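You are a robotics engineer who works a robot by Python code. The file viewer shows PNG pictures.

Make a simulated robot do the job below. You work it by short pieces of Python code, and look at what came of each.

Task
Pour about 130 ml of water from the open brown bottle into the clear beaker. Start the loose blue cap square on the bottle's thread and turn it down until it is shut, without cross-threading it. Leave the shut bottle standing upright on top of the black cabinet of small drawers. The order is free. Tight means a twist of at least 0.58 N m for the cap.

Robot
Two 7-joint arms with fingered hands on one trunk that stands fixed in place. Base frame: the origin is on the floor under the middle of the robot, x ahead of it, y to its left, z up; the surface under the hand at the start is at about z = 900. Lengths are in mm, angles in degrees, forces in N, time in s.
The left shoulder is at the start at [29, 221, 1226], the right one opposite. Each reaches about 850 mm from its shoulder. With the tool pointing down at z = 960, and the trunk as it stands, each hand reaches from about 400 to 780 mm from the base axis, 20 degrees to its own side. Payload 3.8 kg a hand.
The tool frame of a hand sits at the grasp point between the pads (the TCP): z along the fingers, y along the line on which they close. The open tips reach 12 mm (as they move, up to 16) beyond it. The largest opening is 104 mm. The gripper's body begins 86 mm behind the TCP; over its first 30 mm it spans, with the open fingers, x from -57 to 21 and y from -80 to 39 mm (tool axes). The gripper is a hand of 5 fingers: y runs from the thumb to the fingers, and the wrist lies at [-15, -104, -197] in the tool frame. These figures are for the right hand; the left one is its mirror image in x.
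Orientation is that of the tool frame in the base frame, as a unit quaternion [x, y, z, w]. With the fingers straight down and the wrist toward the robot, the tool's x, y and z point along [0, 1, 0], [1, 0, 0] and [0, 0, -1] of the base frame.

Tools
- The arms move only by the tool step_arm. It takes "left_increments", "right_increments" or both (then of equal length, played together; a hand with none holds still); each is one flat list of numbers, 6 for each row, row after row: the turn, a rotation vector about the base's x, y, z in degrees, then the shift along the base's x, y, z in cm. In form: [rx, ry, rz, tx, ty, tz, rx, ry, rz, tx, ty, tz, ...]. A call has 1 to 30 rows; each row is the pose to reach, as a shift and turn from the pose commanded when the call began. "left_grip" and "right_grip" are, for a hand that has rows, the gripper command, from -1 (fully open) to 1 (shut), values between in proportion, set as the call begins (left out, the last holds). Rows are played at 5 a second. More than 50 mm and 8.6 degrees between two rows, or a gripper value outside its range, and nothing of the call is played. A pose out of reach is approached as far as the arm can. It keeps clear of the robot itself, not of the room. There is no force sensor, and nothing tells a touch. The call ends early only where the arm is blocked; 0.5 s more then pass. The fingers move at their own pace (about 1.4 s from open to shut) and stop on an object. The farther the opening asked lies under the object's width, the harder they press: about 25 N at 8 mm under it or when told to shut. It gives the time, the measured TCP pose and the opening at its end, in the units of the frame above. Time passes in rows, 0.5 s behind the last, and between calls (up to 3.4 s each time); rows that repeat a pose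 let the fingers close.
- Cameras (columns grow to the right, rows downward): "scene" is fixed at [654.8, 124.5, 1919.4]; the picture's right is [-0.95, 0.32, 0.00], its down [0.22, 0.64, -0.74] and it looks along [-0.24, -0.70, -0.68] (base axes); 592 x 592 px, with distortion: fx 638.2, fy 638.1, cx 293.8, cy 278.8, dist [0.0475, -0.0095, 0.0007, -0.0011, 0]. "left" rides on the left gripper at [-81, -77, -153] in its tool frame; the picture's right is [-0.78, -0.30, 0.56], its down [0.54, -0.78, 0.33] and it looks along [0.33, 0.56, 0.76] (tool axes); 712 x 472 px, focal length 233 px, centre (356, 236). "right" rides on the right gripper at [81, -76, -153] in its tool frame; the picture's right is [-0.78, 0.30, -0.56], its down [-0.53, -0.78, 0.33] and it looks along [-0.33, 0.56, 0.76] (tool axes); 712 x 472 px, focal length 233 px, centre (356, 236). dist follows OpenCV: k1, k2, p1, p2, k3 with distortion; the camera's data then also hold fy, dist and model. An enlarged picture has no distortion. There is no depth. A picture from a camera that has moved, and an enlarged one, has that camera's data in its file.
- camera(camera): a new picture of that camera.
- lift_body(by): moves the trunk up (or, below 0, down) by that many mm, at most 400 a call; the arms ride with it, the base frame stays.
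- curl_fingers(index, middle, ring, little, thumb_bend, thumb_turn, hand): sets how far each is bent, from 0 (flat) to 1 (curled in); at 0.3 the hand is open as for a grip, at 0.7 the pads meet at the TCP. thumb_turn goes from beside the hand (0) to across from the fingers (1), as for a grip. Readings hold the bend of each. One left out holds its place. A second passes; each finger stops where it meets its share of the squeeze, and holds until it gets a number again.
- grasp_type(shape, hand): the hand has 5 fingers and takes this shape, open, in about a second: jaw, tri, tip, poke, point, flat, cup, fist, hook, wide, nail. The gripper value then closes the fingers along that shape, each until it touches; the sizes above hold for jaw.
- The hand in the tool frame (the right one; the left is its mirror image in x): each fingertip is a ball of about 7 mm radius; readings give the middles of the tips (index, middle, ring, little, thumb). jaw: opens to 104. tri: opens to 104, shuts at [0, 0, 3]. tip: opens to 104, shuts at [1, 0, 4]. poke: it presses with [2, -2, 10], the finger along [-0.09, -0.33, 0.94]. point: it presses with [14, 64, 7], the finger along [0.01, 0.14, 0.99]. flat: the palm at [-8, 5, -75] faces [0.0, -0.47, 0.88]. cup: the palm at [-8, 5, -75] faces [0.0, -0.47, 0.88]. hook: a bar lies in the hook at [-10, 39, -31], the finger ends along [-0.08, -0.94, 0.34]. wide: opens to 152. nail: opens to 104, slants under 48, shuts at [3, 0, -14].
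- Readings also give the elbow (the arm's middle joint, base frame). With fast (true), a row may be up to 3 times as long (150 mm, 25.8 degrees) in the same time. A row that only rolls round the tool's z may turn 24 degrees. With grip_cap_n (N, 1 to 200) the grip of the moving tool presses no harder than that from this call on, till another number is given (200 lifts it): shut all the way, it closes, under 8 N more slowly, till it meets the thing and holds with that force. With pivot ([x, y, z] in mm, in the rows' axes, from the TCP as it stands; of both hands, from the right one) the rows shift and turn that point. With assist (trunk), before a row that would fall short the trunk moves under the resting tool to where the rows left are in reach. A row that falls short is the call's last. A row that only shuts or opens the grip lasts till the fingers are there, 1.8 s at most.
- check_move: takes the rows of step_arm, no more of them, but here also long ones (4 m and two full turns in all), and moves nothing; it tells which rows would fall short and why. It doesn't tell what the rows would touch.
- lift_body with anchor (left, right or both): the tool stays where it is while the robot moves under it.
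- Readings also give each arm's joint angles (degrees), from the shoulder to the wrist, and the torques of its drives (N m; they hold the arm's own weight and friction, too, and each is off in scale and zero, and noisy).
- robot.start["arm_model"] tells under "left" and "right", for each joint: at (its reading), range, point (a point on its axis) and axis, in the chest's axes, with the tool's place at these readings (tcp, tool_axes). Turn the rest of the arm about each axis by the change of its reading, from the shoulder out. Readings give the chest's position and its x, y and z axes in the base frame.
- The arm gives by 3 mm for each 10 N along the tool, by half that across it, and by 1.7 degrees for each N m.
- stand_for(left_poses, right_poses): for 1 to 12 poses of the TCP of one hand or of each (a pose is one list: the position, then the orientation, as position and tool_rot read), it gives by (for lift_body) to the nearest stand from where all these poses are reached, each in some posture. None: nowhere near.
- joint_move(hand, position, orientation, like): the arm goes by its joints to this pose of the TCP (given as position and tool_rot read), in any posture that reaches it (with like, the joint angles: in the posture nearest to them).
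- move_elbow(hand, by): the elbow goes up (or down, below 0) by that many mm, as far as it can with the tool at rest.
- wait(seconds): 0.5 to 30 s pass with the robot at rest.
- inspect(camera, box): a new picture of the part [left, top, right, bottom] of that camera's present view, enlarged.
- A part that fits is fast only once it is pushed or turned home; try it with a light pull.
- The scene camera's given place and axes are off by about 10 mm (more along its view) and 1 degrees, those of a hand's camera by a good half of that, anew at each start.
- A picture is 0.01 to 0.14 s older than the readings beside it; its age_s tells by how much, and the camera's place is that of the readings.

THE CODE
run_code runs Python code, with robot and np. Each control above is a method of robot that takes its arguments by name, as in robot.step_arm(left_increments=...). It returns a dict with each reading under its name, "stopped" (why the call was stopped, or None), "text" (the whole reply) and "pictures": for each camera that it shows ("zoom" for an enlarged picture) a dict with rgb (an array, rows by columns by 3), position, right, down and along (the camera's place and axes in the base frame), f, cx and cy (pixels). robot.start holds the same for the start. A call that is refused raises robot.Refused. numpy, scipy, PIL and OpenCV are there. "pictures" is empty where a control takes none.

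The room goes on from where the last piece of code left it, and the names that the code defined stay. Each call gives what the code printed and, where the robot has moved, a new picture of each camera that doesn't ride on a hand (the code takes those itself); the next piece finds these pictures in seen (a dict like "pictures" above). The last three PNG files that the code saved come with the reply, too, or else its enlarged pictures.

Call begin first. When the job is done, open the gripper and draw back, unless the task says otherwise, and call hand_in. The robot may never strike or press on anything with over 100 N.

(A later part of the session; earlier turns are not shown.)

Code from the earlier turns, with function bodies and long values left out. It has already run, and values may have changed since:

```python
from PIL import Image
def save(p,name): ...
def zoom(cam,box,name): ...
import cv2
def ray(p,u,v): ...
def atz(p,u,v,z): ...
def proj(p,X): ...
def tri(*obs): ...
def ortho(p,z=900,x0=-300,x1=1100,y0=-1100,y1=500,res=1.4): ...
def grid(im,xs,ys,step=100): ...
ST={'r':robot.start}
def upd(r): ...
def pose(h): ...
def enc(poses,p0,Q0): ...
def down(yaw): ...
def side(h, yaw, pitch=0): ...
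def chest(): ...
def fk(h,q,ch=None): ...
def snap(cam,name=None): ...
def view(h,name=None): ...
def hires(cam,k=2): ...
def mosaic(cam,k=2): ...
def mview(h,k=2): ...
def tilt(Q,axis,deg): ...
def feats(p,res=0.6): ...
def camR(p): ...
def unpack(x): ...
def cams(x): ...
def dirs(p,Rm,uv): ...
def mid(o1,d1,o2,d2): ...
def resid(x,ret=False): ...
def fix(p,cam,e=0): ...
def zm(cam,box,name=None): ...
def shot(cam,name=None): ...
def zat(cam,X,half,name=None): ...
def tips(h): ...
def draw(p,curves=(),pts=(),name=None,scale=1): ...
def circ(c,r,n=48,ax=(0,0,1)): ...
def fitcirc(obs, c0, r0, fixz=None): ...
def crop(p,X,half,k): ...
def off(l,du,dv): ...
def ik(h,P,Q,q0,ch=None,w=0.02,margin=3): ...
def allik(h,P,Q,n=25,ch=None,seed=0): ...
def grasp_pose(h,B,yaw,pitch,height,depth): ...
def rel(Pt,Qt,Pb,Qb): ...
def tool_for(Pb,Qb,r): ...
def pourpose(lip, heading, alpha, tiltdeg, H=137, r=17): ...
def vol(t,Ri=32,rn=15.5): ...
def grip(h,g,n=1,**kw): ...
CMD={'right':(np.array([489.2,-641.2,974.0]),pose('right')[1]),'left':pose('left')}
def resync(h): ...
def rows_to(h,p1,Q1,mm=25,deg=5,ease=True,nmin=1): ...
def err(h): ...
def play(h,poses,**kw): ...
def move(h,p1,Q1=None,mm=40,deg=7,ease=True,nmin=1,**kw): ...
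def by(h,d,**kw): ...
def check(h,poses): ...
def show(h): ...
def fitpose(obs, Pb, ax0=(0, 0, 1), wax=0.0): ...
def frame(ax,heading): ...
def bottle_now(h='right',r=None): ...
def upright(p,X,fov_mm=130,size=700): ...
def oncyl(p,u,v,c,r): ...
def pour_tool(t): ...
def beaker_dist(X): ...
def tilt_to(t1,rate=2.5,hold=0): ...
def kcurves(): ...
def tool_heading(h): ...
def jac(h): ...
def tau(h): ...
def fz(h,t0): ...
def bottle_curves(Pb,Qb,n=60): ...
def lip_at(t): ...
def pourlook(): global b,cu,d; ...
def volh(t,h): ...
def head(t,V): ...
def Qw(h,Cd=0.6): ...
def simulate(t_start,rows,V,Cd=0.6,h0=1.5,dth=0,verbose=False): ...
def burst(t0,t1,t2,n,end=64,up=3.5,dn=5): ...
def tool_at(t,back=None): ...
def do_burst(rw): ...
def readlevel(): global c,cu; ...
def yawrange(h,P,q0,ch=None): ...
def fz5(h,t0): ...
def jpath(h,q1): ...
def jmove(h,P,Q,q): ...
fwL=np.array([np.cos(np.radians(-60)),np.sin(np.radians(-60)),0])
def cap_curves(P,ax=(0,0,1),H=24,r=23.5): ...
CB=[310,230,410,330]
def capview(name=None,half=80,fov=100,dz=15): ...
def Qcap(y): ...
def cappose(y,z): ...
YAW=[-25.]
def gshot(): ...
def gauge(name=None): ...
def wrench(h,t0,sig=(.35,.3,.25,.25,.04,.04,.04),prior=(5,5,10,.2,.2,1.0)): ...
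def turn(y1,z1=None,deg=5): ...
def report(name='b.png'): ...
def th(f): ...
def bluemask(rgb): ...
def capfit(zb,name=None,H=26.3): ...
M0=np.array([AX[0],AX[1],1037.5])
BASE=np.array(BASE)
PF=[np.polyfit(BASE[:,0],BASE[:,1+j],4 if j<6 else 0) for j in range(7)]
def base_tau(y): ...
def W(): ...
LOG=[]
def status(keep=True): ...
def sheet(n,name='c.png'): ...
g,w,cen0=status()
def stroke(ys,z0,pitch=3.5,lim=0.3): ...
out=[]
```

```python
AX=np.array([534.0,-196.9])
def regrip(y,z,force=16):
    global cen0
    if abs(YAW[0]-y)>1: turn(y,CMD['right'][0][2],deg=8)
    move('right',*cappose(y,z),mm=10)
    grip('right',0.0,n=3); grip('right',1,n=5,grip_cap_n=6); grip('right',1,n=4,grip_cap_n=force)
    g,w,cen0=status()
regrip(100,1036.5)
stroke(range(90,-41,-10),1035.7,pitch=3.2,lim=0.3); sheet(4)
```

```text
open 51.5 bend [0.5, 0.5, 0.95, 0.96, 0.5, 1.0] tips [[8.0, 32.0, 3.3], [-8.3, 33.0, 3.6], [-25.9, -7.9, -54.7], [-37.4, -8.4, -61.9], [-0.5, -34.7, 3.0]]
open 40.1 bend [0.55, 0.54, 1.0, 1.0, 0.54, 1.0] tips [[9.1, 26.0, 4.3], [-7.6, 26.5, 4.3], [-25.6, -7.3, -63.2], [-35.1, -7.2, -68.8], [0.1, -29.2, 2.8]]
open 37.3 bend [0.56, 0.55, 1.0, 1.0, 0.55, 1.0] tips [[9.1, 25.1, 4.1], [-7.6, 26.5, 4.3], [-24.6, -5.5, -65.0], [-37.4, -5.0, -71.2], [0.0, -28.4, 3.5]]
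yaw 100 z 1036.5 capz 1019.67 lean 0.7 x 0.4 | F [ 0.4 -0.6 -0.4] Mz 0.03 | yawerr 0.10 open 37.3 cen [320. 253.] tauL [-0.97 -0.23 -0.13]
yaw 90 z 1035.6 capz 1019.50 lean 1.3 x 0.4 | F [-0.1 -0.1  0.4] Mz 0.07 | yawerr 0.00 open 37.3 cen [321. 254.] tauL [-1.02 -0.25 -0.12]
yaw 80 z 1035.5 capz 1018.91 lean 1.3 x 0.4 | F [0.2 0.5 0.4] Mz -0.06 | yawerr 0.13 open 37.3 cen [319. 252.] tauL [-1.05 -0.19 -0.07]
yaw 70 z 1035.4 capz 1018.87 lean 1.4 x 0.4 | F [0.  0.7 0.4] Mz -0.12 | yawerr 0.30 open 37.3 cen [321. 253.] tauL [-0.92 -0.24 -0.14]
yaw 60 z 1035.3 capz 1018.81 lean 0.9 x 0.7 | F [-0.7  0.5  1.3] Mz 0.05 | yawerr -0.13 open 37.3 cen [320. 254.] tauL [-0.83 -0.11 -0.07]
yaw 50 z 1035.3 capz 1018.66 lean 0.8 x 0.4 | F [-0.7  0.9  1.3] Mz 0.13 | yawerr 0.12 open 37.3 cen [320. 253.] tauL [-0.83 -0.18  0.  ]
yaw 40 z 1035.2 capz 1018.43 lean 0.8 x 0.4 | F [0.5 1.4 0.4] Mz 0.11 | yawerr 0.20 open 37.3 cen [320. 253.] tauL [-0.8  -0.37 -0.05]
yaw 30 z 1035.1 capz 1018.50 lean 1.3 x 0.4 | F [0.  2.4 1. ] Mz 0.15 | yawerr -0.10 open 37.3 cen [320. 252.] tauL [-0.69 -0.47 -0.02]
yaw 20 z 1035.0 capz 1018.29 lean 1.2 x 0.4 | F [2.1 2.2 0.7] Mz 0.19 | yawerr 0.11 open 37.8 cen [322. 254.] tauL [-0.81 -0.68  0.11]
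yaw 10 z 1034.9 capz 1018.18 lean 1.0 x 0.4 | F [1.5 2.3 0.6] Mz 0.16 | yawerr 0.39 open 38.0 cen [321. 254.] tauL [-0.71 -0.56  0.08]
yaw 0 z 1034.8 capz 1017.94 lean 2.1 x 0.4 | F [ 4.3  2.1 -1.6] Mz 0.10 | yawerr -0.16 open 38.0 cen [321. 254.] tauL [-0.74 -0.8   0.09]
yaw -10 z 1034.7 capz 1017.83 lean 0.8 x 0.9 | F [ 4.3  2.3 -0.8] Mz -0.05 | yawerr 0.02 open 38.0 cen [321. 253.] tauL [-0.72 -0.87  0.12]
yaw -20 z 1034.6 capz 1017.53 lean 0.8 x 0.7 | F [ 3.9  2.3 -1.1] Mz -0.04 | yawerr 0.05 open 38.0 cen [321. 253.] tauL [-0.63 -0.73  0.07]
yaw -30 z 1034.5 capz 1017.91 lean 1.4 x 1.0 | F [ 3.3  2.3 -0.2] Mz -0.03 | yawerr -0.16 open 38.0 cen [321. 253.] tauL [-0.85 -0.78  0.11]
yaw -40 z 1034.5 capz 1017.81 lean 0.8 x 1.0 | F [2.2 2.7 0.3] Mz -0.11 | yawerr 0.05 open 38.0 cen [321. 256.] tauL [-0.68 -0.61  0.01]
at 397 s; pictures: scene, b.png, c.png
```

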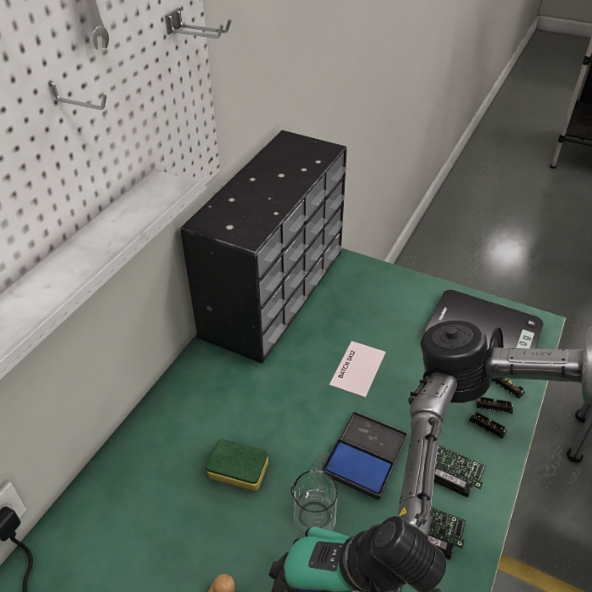

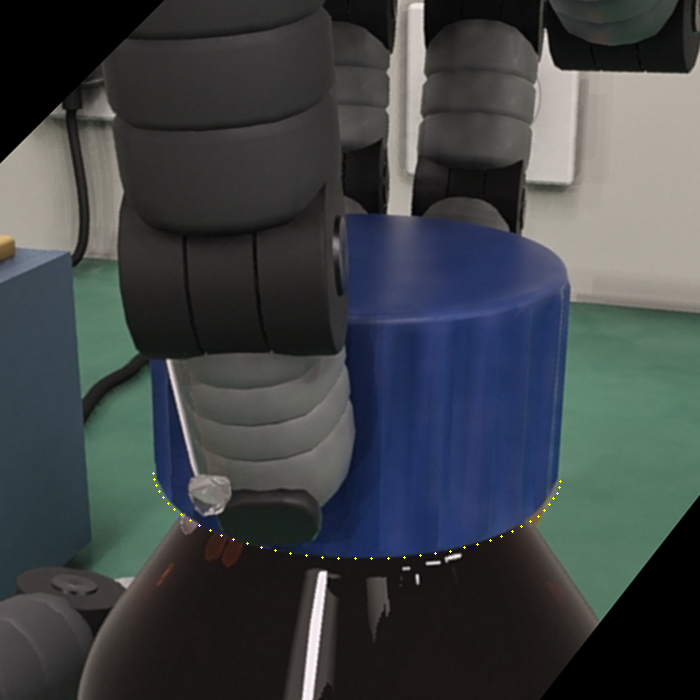

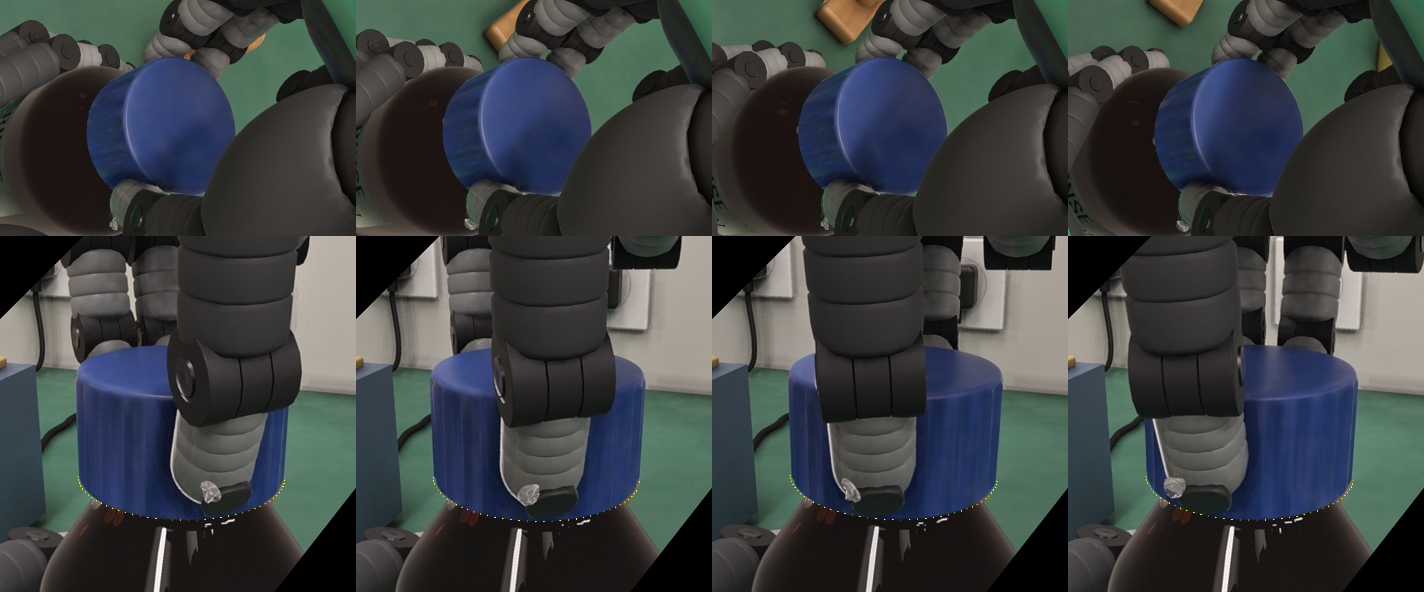

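```python
grip('right',-0.3,n=4,grip_cap_n=200); turn(100,1035.5,deg=8); print('free',gauge('a.png'))
regrip(100,1035.3,force=20)
stroke(range(92,-41,-8),1034.6,pitch=3.2,lim=0.3); sheet(4)
```

```text
open 66.9 bend [0.44, 0.44, 0.95, 0.96, 0.45, 0.99] tips [[9.1, 40.4, 3.9], [-8.2, 40.5, 4.2], [-25.1, -6.5, -54.7], [-36.2, -8.1, -61.5], [0.1, -42.6, 3.0]]
free [   0.37 1018.03    0.2 ]
open 52.3 bend [0.5, 0.5, 0.95, 0.96, 0.5, 1.0] tips [[8.3, 33.2, 3.5], [-9.5, 33.6, 3.0], [-25.1, -6.5, -54.7], [-36.2, -8.1, -61.5], [0.7, -34.3, 3.3]]
open 42.2 bend [0.55, 0.55, 1.0, 1.0, 0.52, 1.0] tips [[8.2, 27.5, 3.9], [-9.1, 27.2, 3.2], [-24.4, -6.1, -64.1], [-36.5, -6.2, -68.4], [0.0, -29.7, 3.3]]
open 36.6 bend [0.55, 0.55, 1.0, 1.0, 0.55, 1.0] tips [[10.1, 26.2, 3.6], [-9.0, 25.7, 4.2], [-24.7, -3.6, -65.7], [-37.3, -5.8, -71.1], [0.0, -28.2, 2.9]]
yaw 100 z 1035.3 capz 1017.80 lean 0.3 x 0.4 | F [-0.8  0.8  0.5] Mz 0.01 | yawerr 0.10 open 36.6 cen [318. 254.] tauL [-0.84  0.09 -0.07]
yaw 92 z 1034.5 capz 1017.58 lean 0.4 x 0.4 | F [ 0.1 -0.   0.3] Mz 0.08 | yawerr 0.18 open 36.2 cen [318. 255.] tauL [-1.02 -0.07  0.  ]
yaw 84 z 1034.5 capz 1017.53 lean 0.3 x 0.4 | F [-1.4  0.9  1.9] Mz -0.02 | yawerr 0.38 open 36.8 cen [319. 255.] tauL [-0.94  0.02 -0.01]
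yaw 76 z 1034.4 capz 1017.47 lean 0.7 x 0.4 | F [-0.3  1.8  2.1] Mz 0.07 | yawerr 0.11 open 36.9 cen [319. 255.] tauL [-1.01 -0.17 -0.04]
yaw 68 z 1034.3 capz 1017.49 lean 0.4 x 0.4 | F [-0.8  0.9  3. ] Mz 0.10 | yawerr 0.21 open 36.9 cen [319. 255.] tauL [-0.81 -0.19 -0.1 ]
yaw 60 z 1034.2 capz 1017.43 lean 0.4 x 0.4 | F [-1.   1.4  2.7] Mz 0.08 | yawerr -0.13 open 36.9 cen [319. 255.] tauL [-1.04 -0.09  0.06]
yaw 52 z 1034.2 capz 1017.50 lean 0.6 x 0.4 | F [-1.   1.1  1.5] Mz 0.06 | yawerr 0.08 open 36.9 cen [318. 255.] tauL [-0.87 -0.32 -0.04]
yaw 44 z 1034.1 capz 1017.33 lean 0.8 x 0.4 | F [-0.6  1.8  3.1] Mz 0.12 | yawerr 0.20 open 36.7 cen [317. 255.] tauL [-0.96 -0.28  0.07]
yaw 36 z 1034.0 capz 1017.24 lean 0.6 x 0.4 | F [0.3 1.7 2.3] Mz 0.10 | yawerr 0.10 open 36.7 cen [317. 255.] tauL [-0.86 -0.23  0.05]
yaw 28 z 1034.0 capz 1016.98 lean 1.0 x 0.4 | F [1.9 1.9 1.9] Mz 0.16 | yawerr -0.01 open 36.7 cen [314. 253.] tauL [-0.91 -0.53  0.11]
yaw 20 z 1033.9 capz 1016.88 lean 0.3 x 0.4 | F [2.  1.1 1.7] Mz 0.19 | yawerr -0.05 open 36.5 cen [315. 253.] tauL [-0.87 -0.39  0.11]
yaw 12 z 1033.8 capz 1016.60 lean 0.3 x 0.4 | F [0.7 2.3 2.3] Mz -0.07 | yawerr 0.02 open 36.5 cen [316. 254.] tauL [-0.91 -0.46  0.09]
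yaw 4 z 1033.7 capz 1016.82 lean 1.0 x 0.4 | F [0.3 3.  2.8] Mz 0.08 | yawerr 0.05 open 36.5 cen [315. 254.] tauL [-0.78 -0.77  0.07]
yaw -4 z 1033.7 capz 1016.54 lean 0.3 x 0.4 | F [0.3 2.1 2.5] Mz 0.19 | yawerr -0.05 open 36.5 cen [316. 254.] tauL [-0.84 -0.45  0.13]
yaw -12 z 1033.6 capz 1016.42 lean 0.8 x 0.4 | F [0.6 2.7 2.8] Mz 0.14 | yawerr 0.07 open 36.5 cen [316. 254.] tauL [-0.68 -0.56  0.01]
yaw -20 z 1033.5 capz 1016.17 lean 0.8 x 0.4 | F [1.3 3.  2.1] Mz 0.05 | yawerr 0.37 open 36.5 cen [316. 254.] tauL [-0.82 -0.62  0.13]
yaw -28 z 1033.5 capz 1016.07 lean 1.5 x 0.4 | F [2.9 2.7 1.9] Mz 0.24 | yawerr 0.42 open 36.2 cen [319. 255.] tauL [-0.79 -0.99  0.12]
yaw -36 z 1033.4 capz 1015.42 lean 1.7 x 0.4 | F [1.4 3.  2.4] Mz 0.45 | yawerr 0.67 open 35.8 cen [320. 256.] tauL [-0.73 -0.93  0.11]
halt
at 424 s; pictures: scene, a.png, b.png, c.png
```

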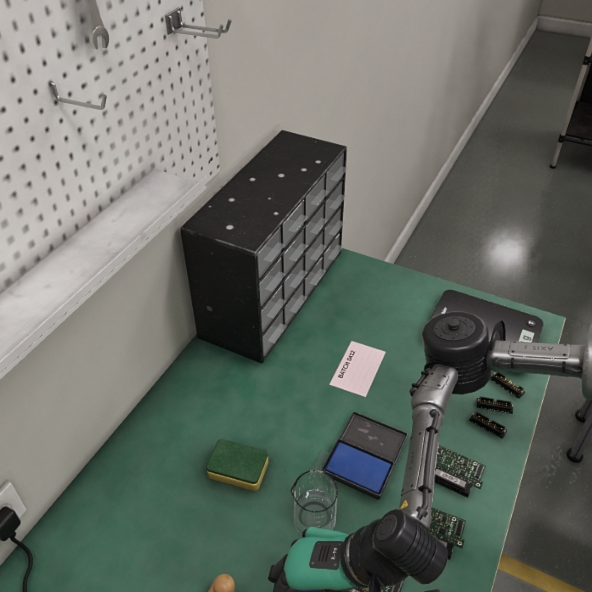

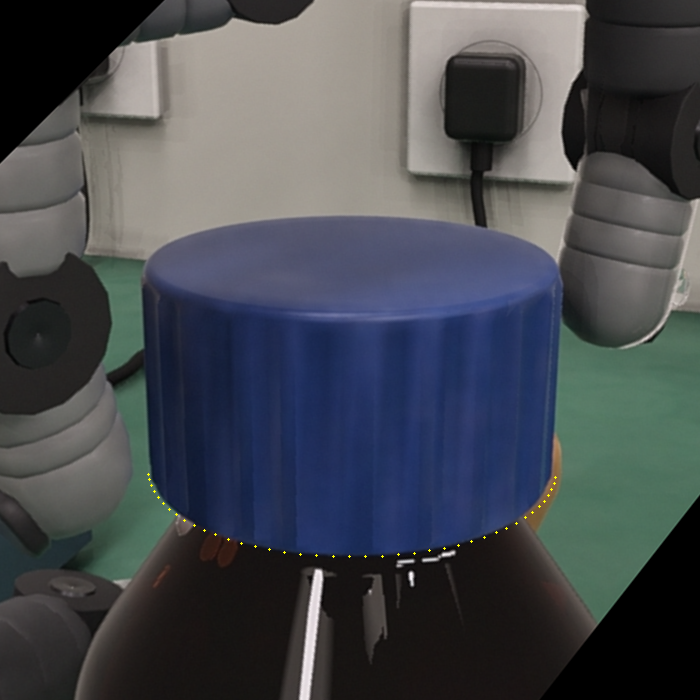

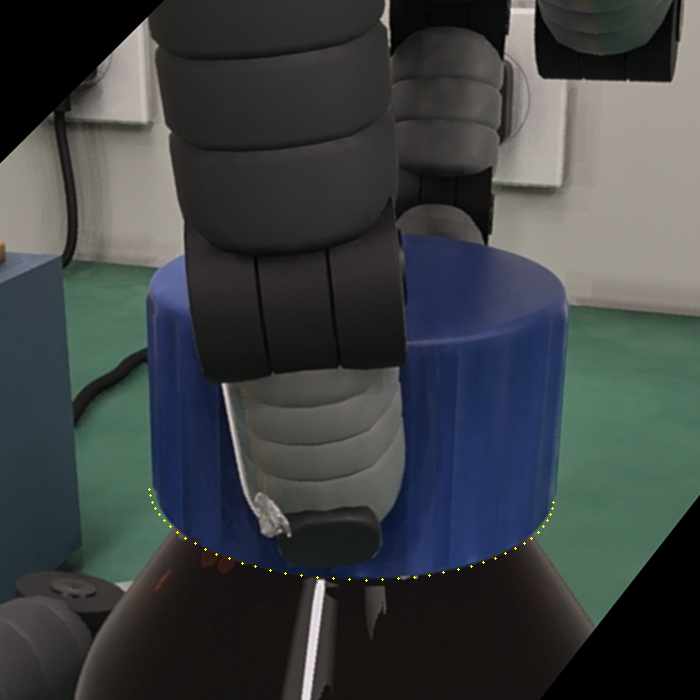

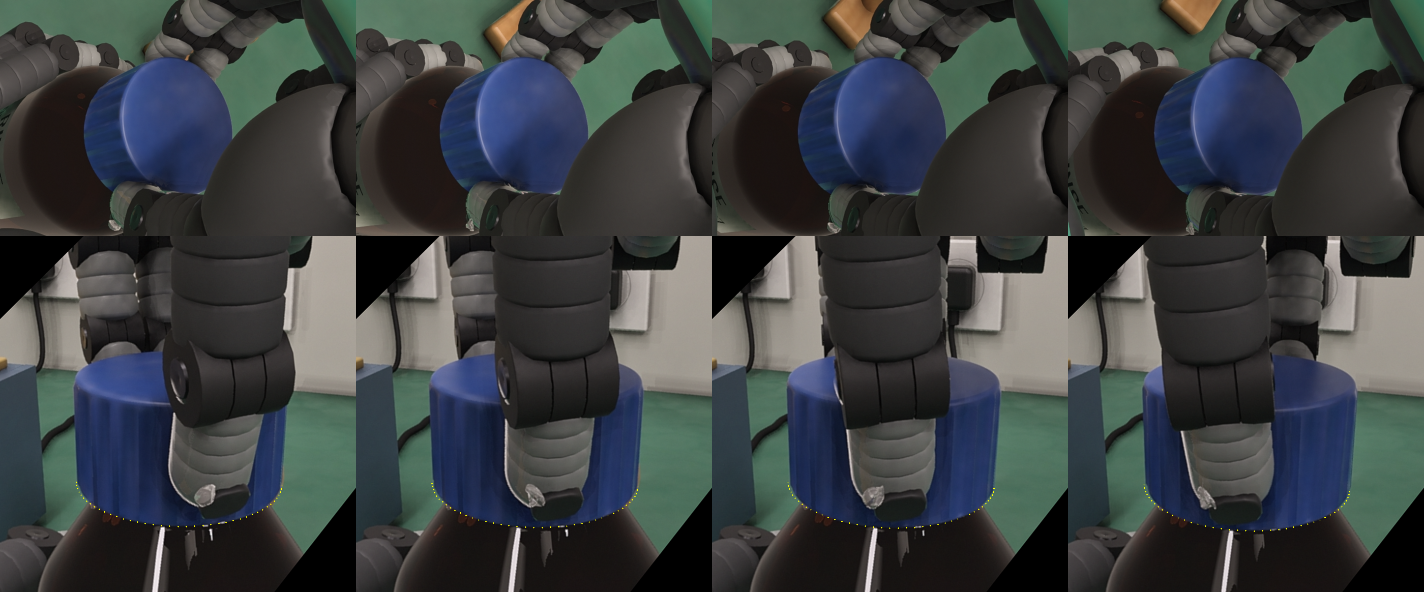

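```python
grip('right',-0.3,n=4,grip_cap_n=200); turn(80,1033.5,deg=8); turn(74,1033.5,deg=3); print('free',gauge('a.png'),'W free',W(),tau('right'),'left',tau('left'))
regrip(74,1033.0,force=200); print(ST['r']['right_fingertips'])
def tighten(n,step=2,lim=0.8):
    for i in range(n):
        if not turn(YAW[0]-step,deg=1): return
        g,w,cen=status(); print('     tau',(tau('right')-base_tau(YAW[0]))[3:],'tips',np.array(ST['r']['right_fingertips'])[[0,1,4],:2].round(1).tolist())
        if w[5]>lim or np.linalg.norm(cen-cen0)>16 or np.hypot(w[0],w[1])>10: print('halt'); return
tighten(8); sheet(4)
```

```text
open 68.2 bend [0.44, 0.44, 0.95, 0.96, 0.44, 0.99] tips [[8.9, 41.3, 4.1], [-9.2, 41.0, 4.4], [-25.0, -6.8, -56.0], [-36.4, -8.0, -62.0], [0.3, -42.5, 2.3]]
free [   0.36 1016.11   -0.28] W free [-0.23  0.44  0.05 -0.08 -0.16 -0.12] [10.14  2.54  6.36  2.06  0.76  0.41 -0.01] left [10.88 -5.82  5.24  3.87 -0.86 -0.21 -0.13]
open 52.1 bend [0.49, 0.5, 0.95, 0.96, 0.5, 1.0] tips [[9.0, 32.9, 4.5], [-9.2, 33.0, 3.1], [-25.1, -6.9, -55.1], [-36.5, -8.0, -60.4], [0.0, -34.1, 2.6]]
open 39.2 bend [0.55, 0.54, 1.0, 1.0, 0.55, 1.0] tips [[8.8, 25.6, 4.0], [-8.7, 27.9, 3.8], [-24.9, -5.8, -63.4], [-36.0, -7.2, -69.0], [0.9, -28.6, 2.7]]
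open 34.6 bend [0.56, 0.55, 1.0, 1.0, 0.55, 1.0] tips [[9.4, 24.1, 4.0], [-8.7, 27.9, 3.8], [-25.0, -5.1, -64.7], [-37.3, -5.0, -69.9], [0.1, -26.8, 2.1]]
yaw 74 z 1033.0 capz 1016.33 lean 0.1 x 0.4 | F [ 0.   1.6 -0.9] Mz -0.08 | yawerr 0.26 open 34.6 cen [322. 250.] tauL [-0.68 -0.22 -0.11]
[[9.4, 24.1, 4.0], [-8.7, 27.9, 3.8], [-25.0, -5.1, -64.7], [-37.3, -5.0, -69.9], [0.1, -26.8, 2.1]]
yaw 72 z 1033.0 capz 1016.58 lean -0.2 x 0.4 | F [-1.2  1.8  1.3] Mz 0.12 | yawerr 0.05 open 34.3 cen [323. 250.] tauL [-0.79 -0.26 -0.06]
     tau [-1.27 -0.55  0.02  0.04] tips [[10.2, 25.5], [-8.7, 27.9], [-0.5, -27.5]]
yaw 70 z 1033.0 capz 1016.48 lean -0.2 x 0.4 | F [-0.5  1.6  0.6] Mz 0.03 | yawerr 0.55 open 33.9 cen [323. 251.] tauL [-0.73 -0.1  -0.05]
     tau [-1.21 -0.22 -0.09  0.04] tips [[10.2, 25.5], [-7.8, 27.4], [-0.5, -27.5]]
yaw 68 z 1033.0 capz 1016.54 lean -0.2 x 0.4 | F [-0.9  1.1  1.3] Mz 0.23 | yawerr 0.21 open 33.6 cen [323. 251.] tauL [-0.72 -0.18 -0.03]
     tau [-1.24 -0.29  0.07  0.17] tips [[10.2, 25.5], [-7.8, 27.4], [-1.3, -27.0]]
yaw 66 z 1033.0 capz 1016.63 lean -0.2 x 0.4 | F [-2.7  1.1  1.1] Mz 0.33 | yawerr 0.57 open 33.7 cen [324. 251.] tauL [-0.75 -0.42 -0.07]
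     tau [-2.11 -0.44  0.36  0.26] tips [[9.0, 25.4], [-10.3, 26.9], [-1.3, -27.0]]
yaw 64 z 1033.0 capz 1016.54 lean 0.2 x 0.4 | F [-1.2  2.3  0.7] Mz 0.39 | yawerr 1.04 open 33.5 cen [323. 251.] tauL [-0.71 -0.43  0.02]
     tau [-1.97 -0.36  0.15  0.3 ] tips [[9.0, 25.4], [-10.3, 26.9], [-0.8, -27.1]]
yaw 62 z 1033.0 capz 1016.48 lean 0.6 x 0.4 | F [-2.   1.7  1.3] Mz 0.58 | yawerr 0.82 open 33.5 cen [322. 250.] tauL [-0.65 -0.49 -0.15]
     tau [-1.9  -0.57  0.31  0.4 ] tips [[9.0, 25.4], [-10.3, 26.9], [-0.8, -27.1]]
yaw 60 z 1033.0 capz 1016.62 lean 0.8 x 0.4 | F [-1.5  1.4  1.3] Mz 0.66 | yawerr 1.04 open 33.5 cen [322. 251.] tauL [-0.83 -0.58  0.01]
     tau [-1.79 -0.49  0.24  0.48] tips [[9.4, 25.2], [-10.3, 26.9], [-0.8, -27.1]]
yaw 58 z 1033.0 capz 1016.59 lean 0.7 x 0.4 | F [-1.6  0.9  1.3] Mz 0.63 | yawerr 1.37 open 33.7 cen [322. 251.] tauL [-0.89 -0.57  0.01]
     tau [-1.72 -0.37  0.28  0.48] tips [[9.4, 25.2], [-9.0, 27.0], [-0.8, -27.1]]
at 441 s; pictures: scene, a.png, b.png, c.png
```

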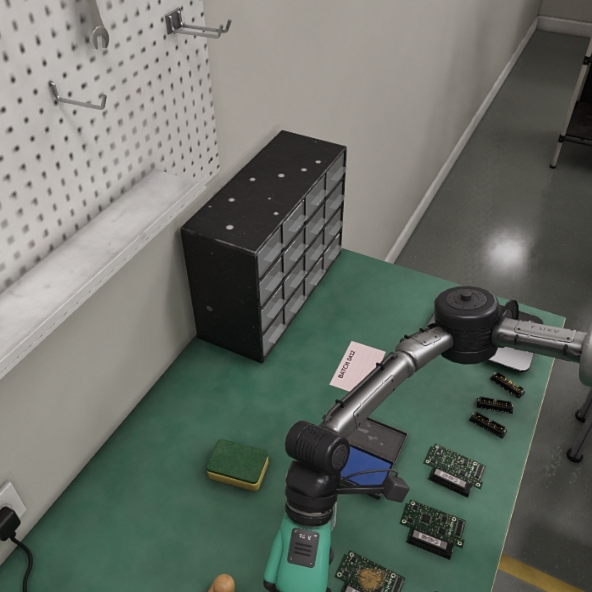

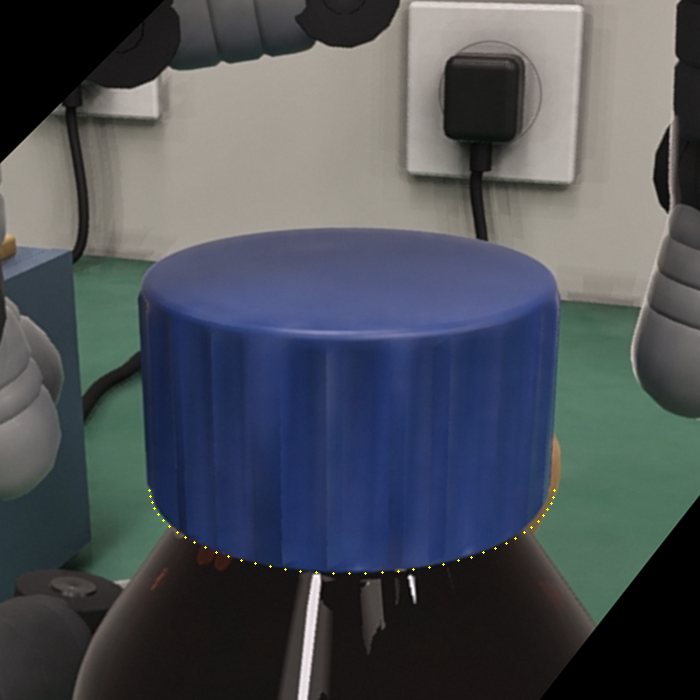

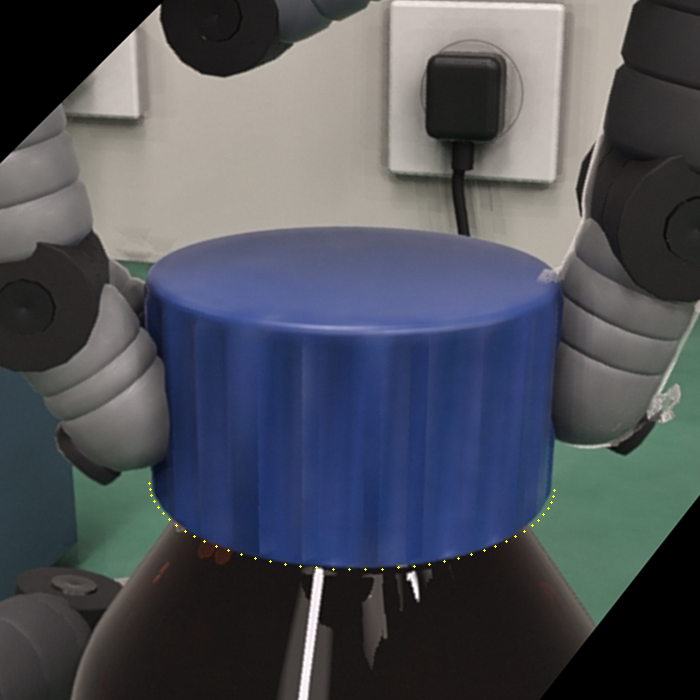

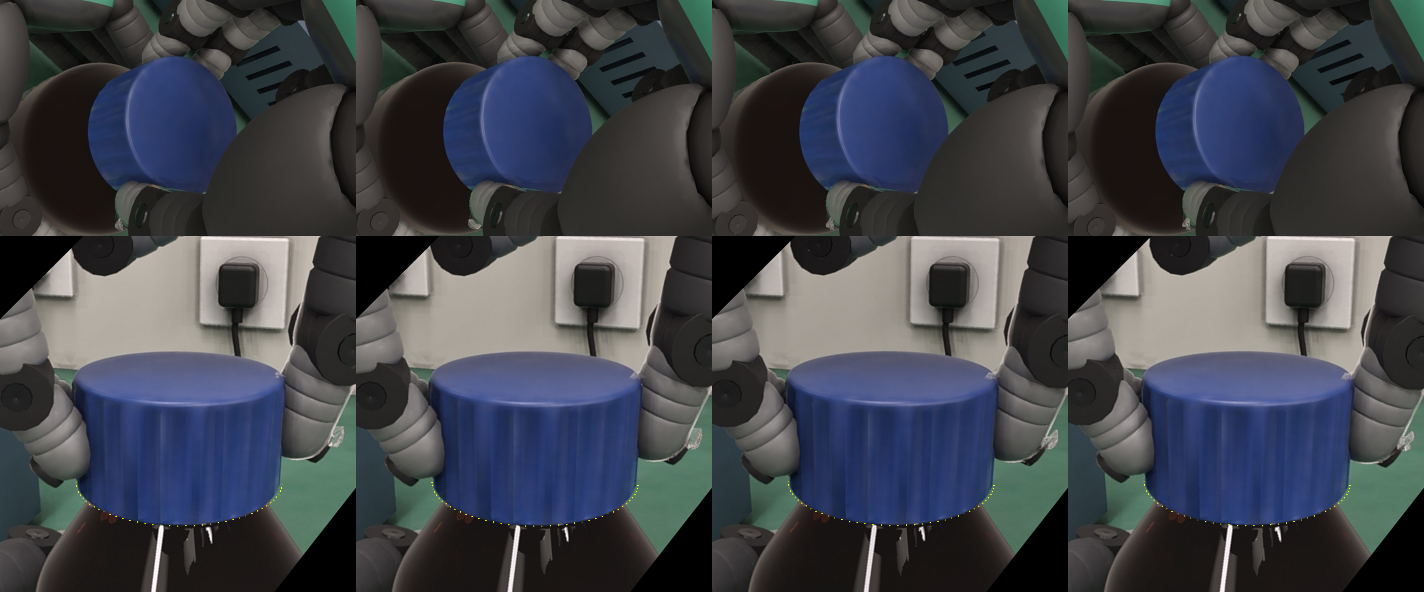

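```python
tighten(6,lim=0.85); sheet(4)
```

```text
yaw 56 z 1033.0 capz 1016.52 lean 0.8 x 0.4 | F [-0.3  2.4  0.9] Mz 0.68 | yawerr 1.37 open 33.8 cen [323. 251.] tauL [-0.79 -0.83  0.1 ]
     tau [-2.   -0.45 -0.12  0.52] tips [[9.4, 25.2], [-9.0, 27.0], [-0.8, -27.1]]
yaw 54 z 1033.0 capz 1016.69 lean 0.4 x 0.4 | F [-1.6  1.6  1.6] Mz 0.84 | yawerr 1.34 open 33.8 cen [323. 251.] tauL [-0.66 -0.73  0.03]
     tau [-2.06 -0.59  0.16  0.6 ] tips [[9.4, 25.2], [-9.0, 27.0], [-0.8, -27.1]]
yaw 52 z 1033.0 capz 1016.80 lean 0.7 x 0.4 | F [-1.8  3.1  1.1] Mz 0.66 | yawerr 1.42 open 33.7 cen [323. 251.] tauL [-0.64 -0.82  0.07]
     tau [-3.23 -0.62 -0.1   0.52] tips [[9.4, 25.2], [-9.0, 27.0], [-0.8, -27.1]]
yaw 50 z 1033.0 capz 1016.69 lean 0.7 x 0.4 | F [-1.   2.1  1.6] Mz 0.84 | yawerr 1.57 open 33.5 cen [323. 251.] tauL [-0.82 -0.99  0.13]
     tau [-2.36 -0.42 -0.01  0.65] tips [[9.4, 25.2], [-9.0, 27.0], [-0.8, -27.1]]
yaw 48 z 1033.0 capz 1016.78 lean 0.4 x 0.4 | F [-1.6  2.9  1.1] Mz 0.89 | yawerr 1.87 open 33.5 cen [323. 251.] tauL [-0.58 -1.03  0.07]
     tau [-3.27 -0.63 -0.18  0.68] tips [[9.4, 25.2], [-9.0, 27.0], [-0.8, -27.1]]
halt
at 444 s; pictures: scene, b.png, c.png
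```

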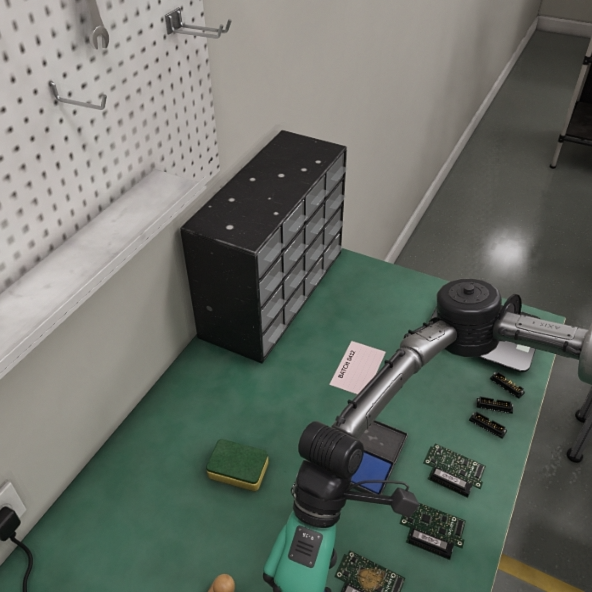

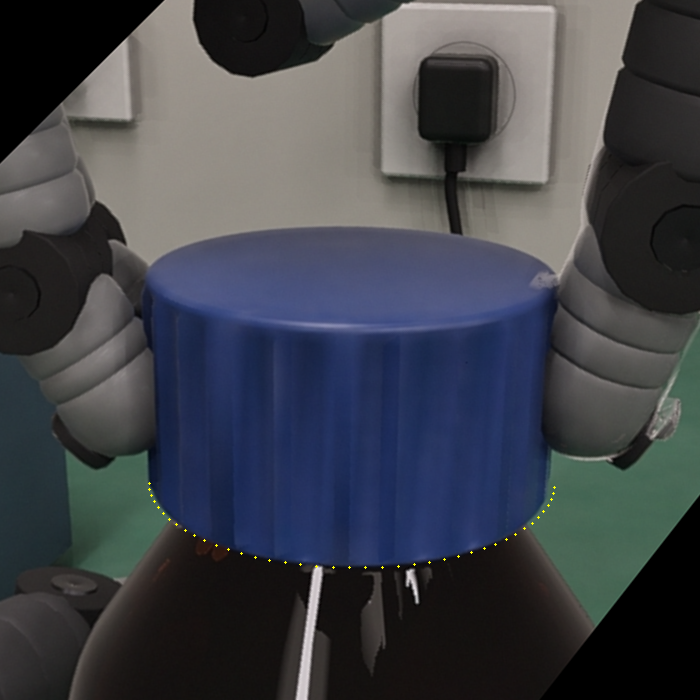

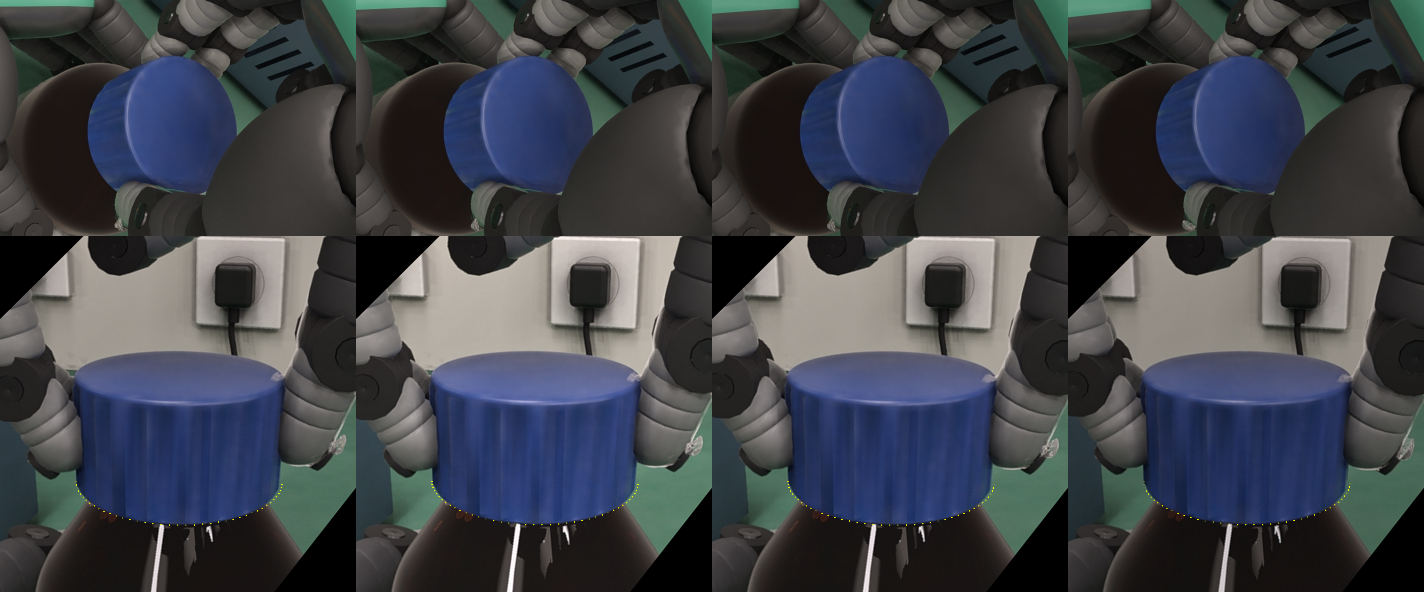

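```python
grip('right',1,n=2,grip_cap_n=8); grip('right',-0.3,n=4,grip_cap_n=200)
move('right',*cappose(YAW[0],1120),mm=20); show('right'); show('left')
print(gauge('b.png'))
c=zat('left',M0+[0,0,-20],80); draw(upright(c,M0+[0,0,-20],120),name='a.png')
zm('right',[280,230,420,370],'c.png');
```

```text
open 36.7 bend [0.56, 0.55, 1.0, 1.0, 0.58, 1.0] tips [[9.4, 25.2, 3.7], [-9.0, 27.0, 4.6], [-25.2, -4.2, -65.6], [-36.8, -5.0, -71.6], [-1.8, -28.2, 2.1]]
open 67.4 bend [0.44, 0.44, 0.95, 0.96, 0.45, 0.99] tips [[8.3, 40.8, 4.4], [-7.6, 41.7, 4.2], [-25.0, -7.5, -56.3], [-36.1, -8.5, -62.6], [0.4, -42.6, 3.1]]
right t 449.3 cmd [ 534.  -196.9 1120. ] err [ 1.1   0.8  -1.    0.07 -0.15  0.16] open 67.4 
   q [76.3, 56.1, -62.5, 95.4, 90.0, -68.5, -12.3] elbow [202.0, -449.0, 1234.8] tau [9.96, 1.78, 7.0, 0.79, 0.24, 0.67, 0.08]
left t 449.3 cmd [ 547.5  -215.42  968.  ] err [-0.1  -0.18  0.7  -0.14 -0.07 -0.02] open 47.8 
   q [37.7, -1.4, -69.6, 70.6, -45.6, -41.3, 165.6] elbow [198.6, 186.5, 1041.9] tau [10.34, -5.0, 5.27, 4.14, -0.92, -0.22, -0.13]
[   0.35 1016.53   -0.53]
at 449 s; pictures: scene, b.png, a.png, c.png
```

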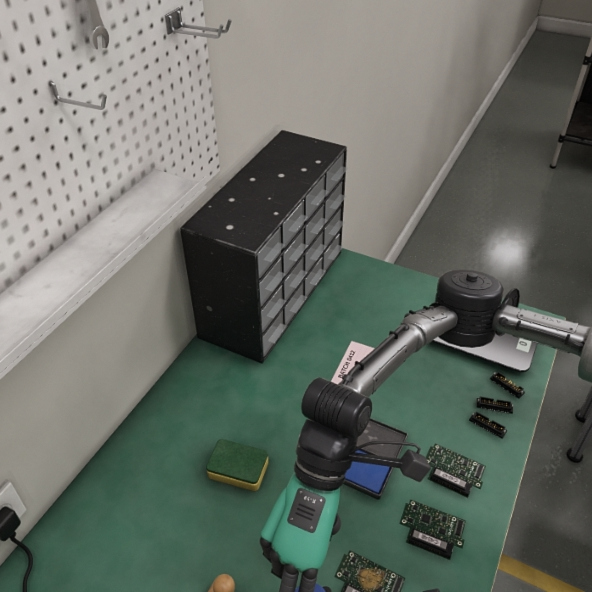

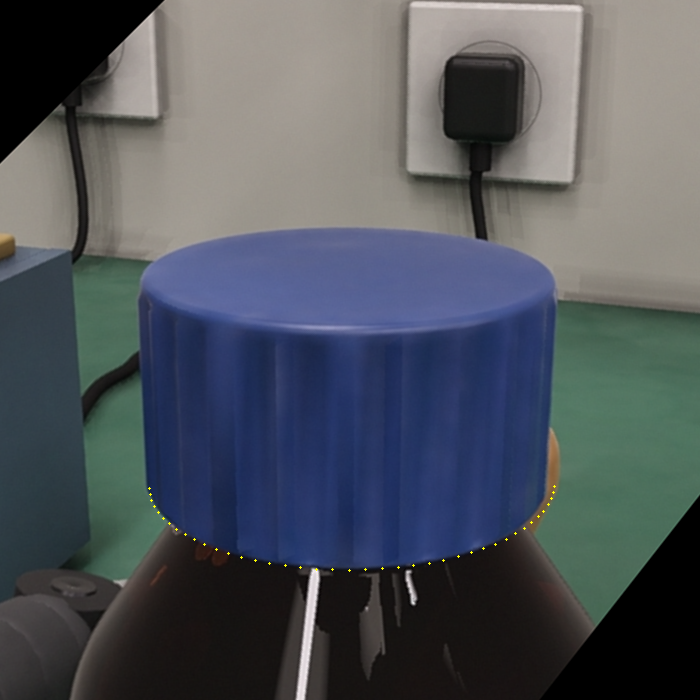

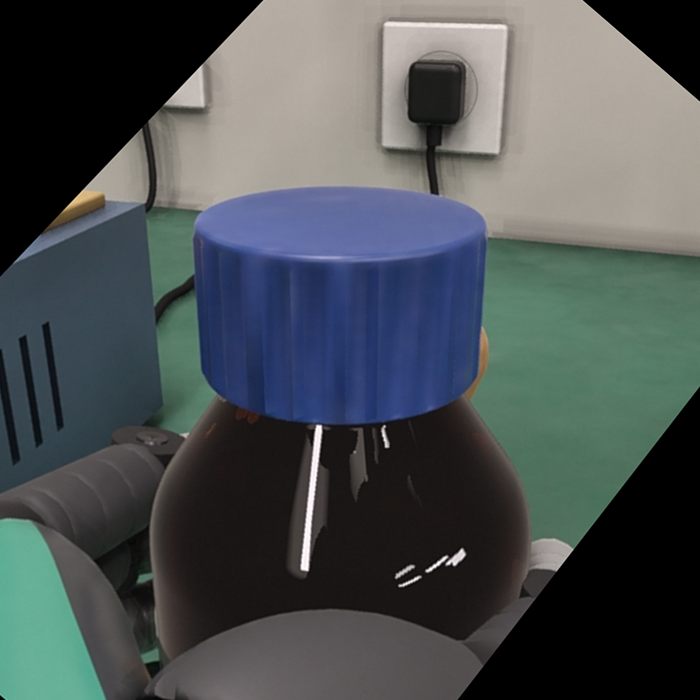

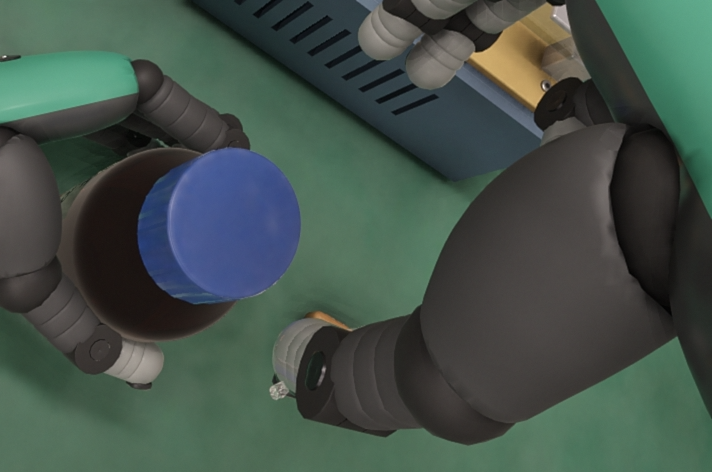

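```python
move('right',[500,-280,1130],down(20)); move('right',[470,-480,1090],down(-10)); show('right')
grip('left',1,n=2,grip_cap_n=4); grip('left',-0.4,n=3); grip('left',-0.95,n=5)
by('left',-fwL*10+[0,0,8],mm=6,grip_cap_n=200); by('left',-fwL*15+[0,0,150],mm=25); by('left',[-20,110,50]); show('left')
SP=np.array([432,-432,900.])
p=zat('right',SP,50,'a.png')
im,xs,ys=ortho(p,900.5,370,510,-510,-330,0.2); Image.fromarray(grid(im,xs,ys,20)).save('b.png')
q=zat('scene',SP,50,'c.png')
```

```text
right t 453.1 cmd [ 470. -480. 1090.] err [ 0.9  -0.6  -1.7  -0.15  0.18  0.34] open 67.4 
   q [65.5, 92.4, -62.6, 103.8, 76.0, -56.8, 25.9] elbow [36.4, -512.5, 1282.1] tau [5.84, 5.28, 7.34, -0.75, -0.36, 0.65, -0.01]
open 49.6 bend [0.55, 0.54, 0.51, 0.5, 0.5, 1.0] tips [[-5.3, 27.4, 3.6], [10.2, 28.0, 4.1], [26.7, 33.6, -0.1], [43.1, 36.0, -12.6], [0.7, -37.9, 2.8]]
open 69.1 bend [0.43, 0.42, 0.42, 0.42, 0.44, 0.99] tips [[-6.1, 43.1, 4.2], [10.8, 42.3, 4.1], [27.2, 44.5, 0.5], [42.9, 45.7, -13.5], [-0.6, -46.0, 2.2]]
open 94.3 bend [0.31, 0.31, 0.31, 0.31, 0.35, 0.97] tips [[-5.7, 56.9, 2.5], [11.5, 57.8, 4.0], [28.3, 59.0, -0.5], [43.1, 55.7, -17.9], [-0.1, -58.0, 2.2]]
left t 467.7 cmd [ 515.    -83.77 1176.  ] err [ 0.6   0.07  0.1   0.08 -0.01 -0.03] open 94.3 
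   q [44.7, 24.3, -57.1, 119.2, -6.9, -61.7, 135.7] elbow [216.9, 321.3, 1080.7] tau [11.11, -2.28, 6.82, 2.47, -0.81, 0.59, -0.14]
at 469 s; pictures: scene, a.png, b.png, c.png
```

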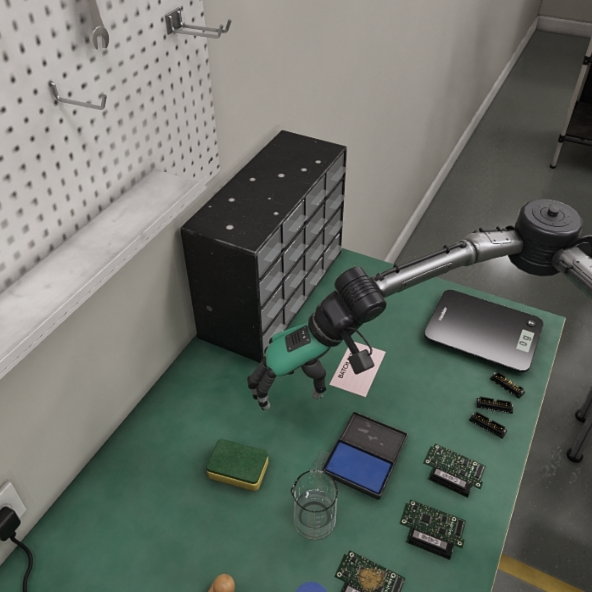

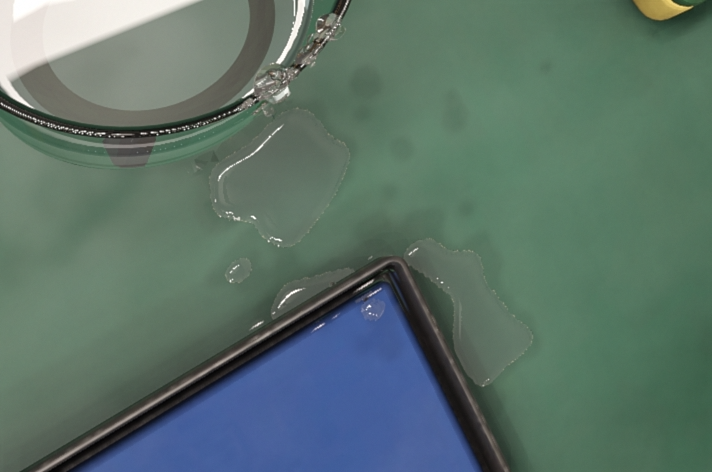

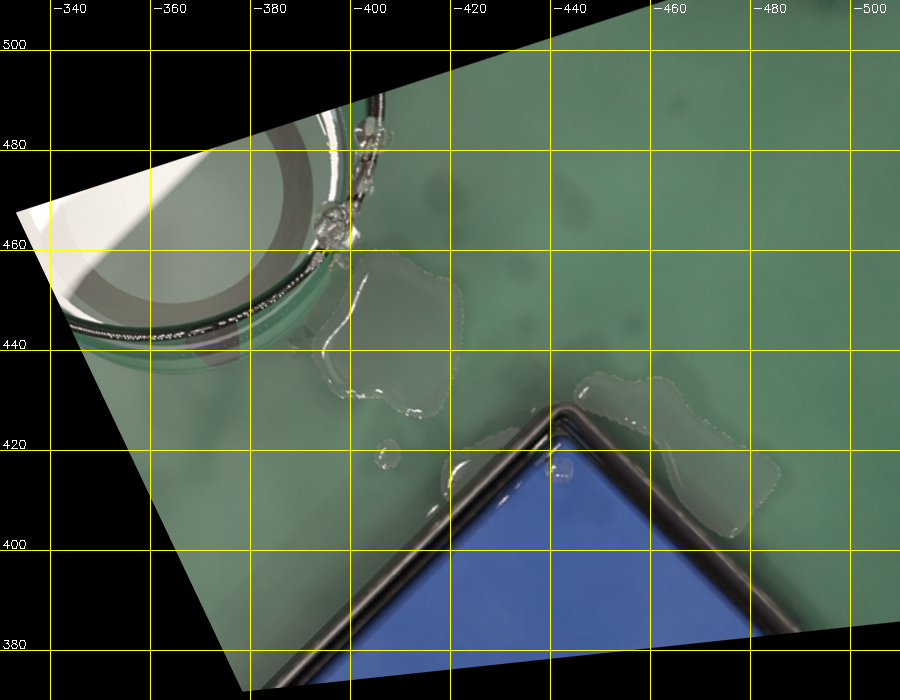

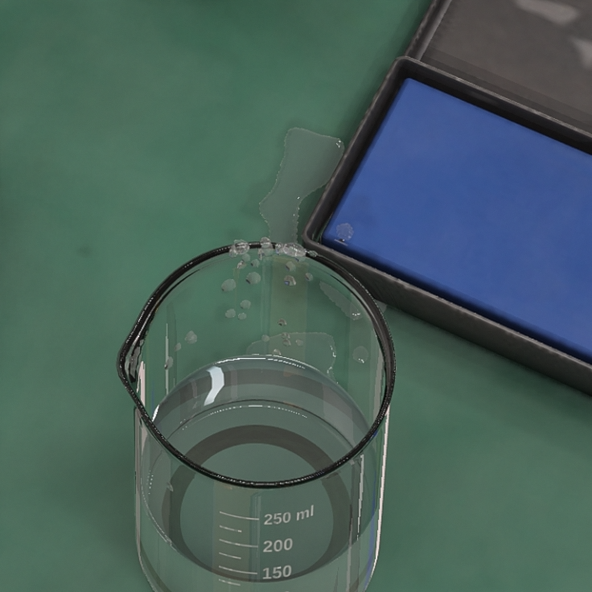

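```python
move('left',[470,80,1230],CMD['left'][1])
r=upd(robot.grasp_type(shape='jaw',hand='right'))
B4=np.array([535,-196.5,900.])
def full_curves(P,n=60): return [circ(P+[0,0,z],r,n) for z,r in [(3,34.5),(89,34.5),(115.5,23.7),(141.5,23.5)]]
d=zat('right',B4+[0,0,70],60); draw(d,full_curves(B4),name='a.png')
c=zat('left',B4+[0,0,70],60); draw(c,full_curves(B4),name='b.png')
cab=dict(FL=np.array([457,-717.]),FR=np.array([181,-986.5]),BL=np.array([565,-824.]))
U=(cab['FL']-cab['FR']); U/=np.linalg.norm(U); Wd=np.array([U[1],-U[0]])
for s_ in (110,150,190):
    T=np.append(cab['FL']-U*s_+Wd*70,1198)
    for yaw in (-45,-30):
        P,Q=grasp_pose('right',T,yaw,10,68,22); q,e=ik('right',P,Q,np.array([40,30,10,70,-30,-60,100.])); print(s_,T,yaw,q,round(e,1),'elb',fk('right',q)[2][3].round(0),'wr',fk('right',q)[2][5].round(0))
```

```text
110 [ 427.2  -843.93 1198.  ] -45 [ 43.14  43.76  28.27  64.85 -39.15 -53.14 124.62] 0.0 elb [ 171. -434. 1141.] wr [ 377. -646. 1286.]
110 [ 427.2  -843.93 1198.  ] -30 [ 36.96  43.92  38.06  70.51 -16.09 -44.57 102.64] 0.0 elb [ 152. -438. 1126.] wr [ 328. -666. 1286.]
150 [ 398.58 -871.88 1198.  ] -45 [ 41.68  46.3   32.52  63.07 -36.22 -49.54 121.57] 0.0 elb [ 160. -444. 1145.] wr [ 349. -674. 1286.]
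150 [ 398.58 -871.88 1198.  ] -30 [ 35.38  47.19  41.74  67.46 -10.79 -42.    98.25] 0.0 elb [ 139. -450. 1134.] wr [ 299. -694. 1286.]
190 [ 369.96 -899.82 1198.  ] -45 [ 40.78  49.26  36.22  60.   -33.21 -45.7  118.6 ] 0.0 elb [ 149. -455. 1152.] wr [ 320. -702. 1286.]
190 [ 369.96 -899.82 1198.  ] -30 [ 34.14  50.91  44.94  63.1   -5.21 -39.15  93.56] 0.0 elb [ 126. -462. 1144.] wr [ 271. -722. 1286.]
at 475 s; pictures: scene, a.png, b.png
```

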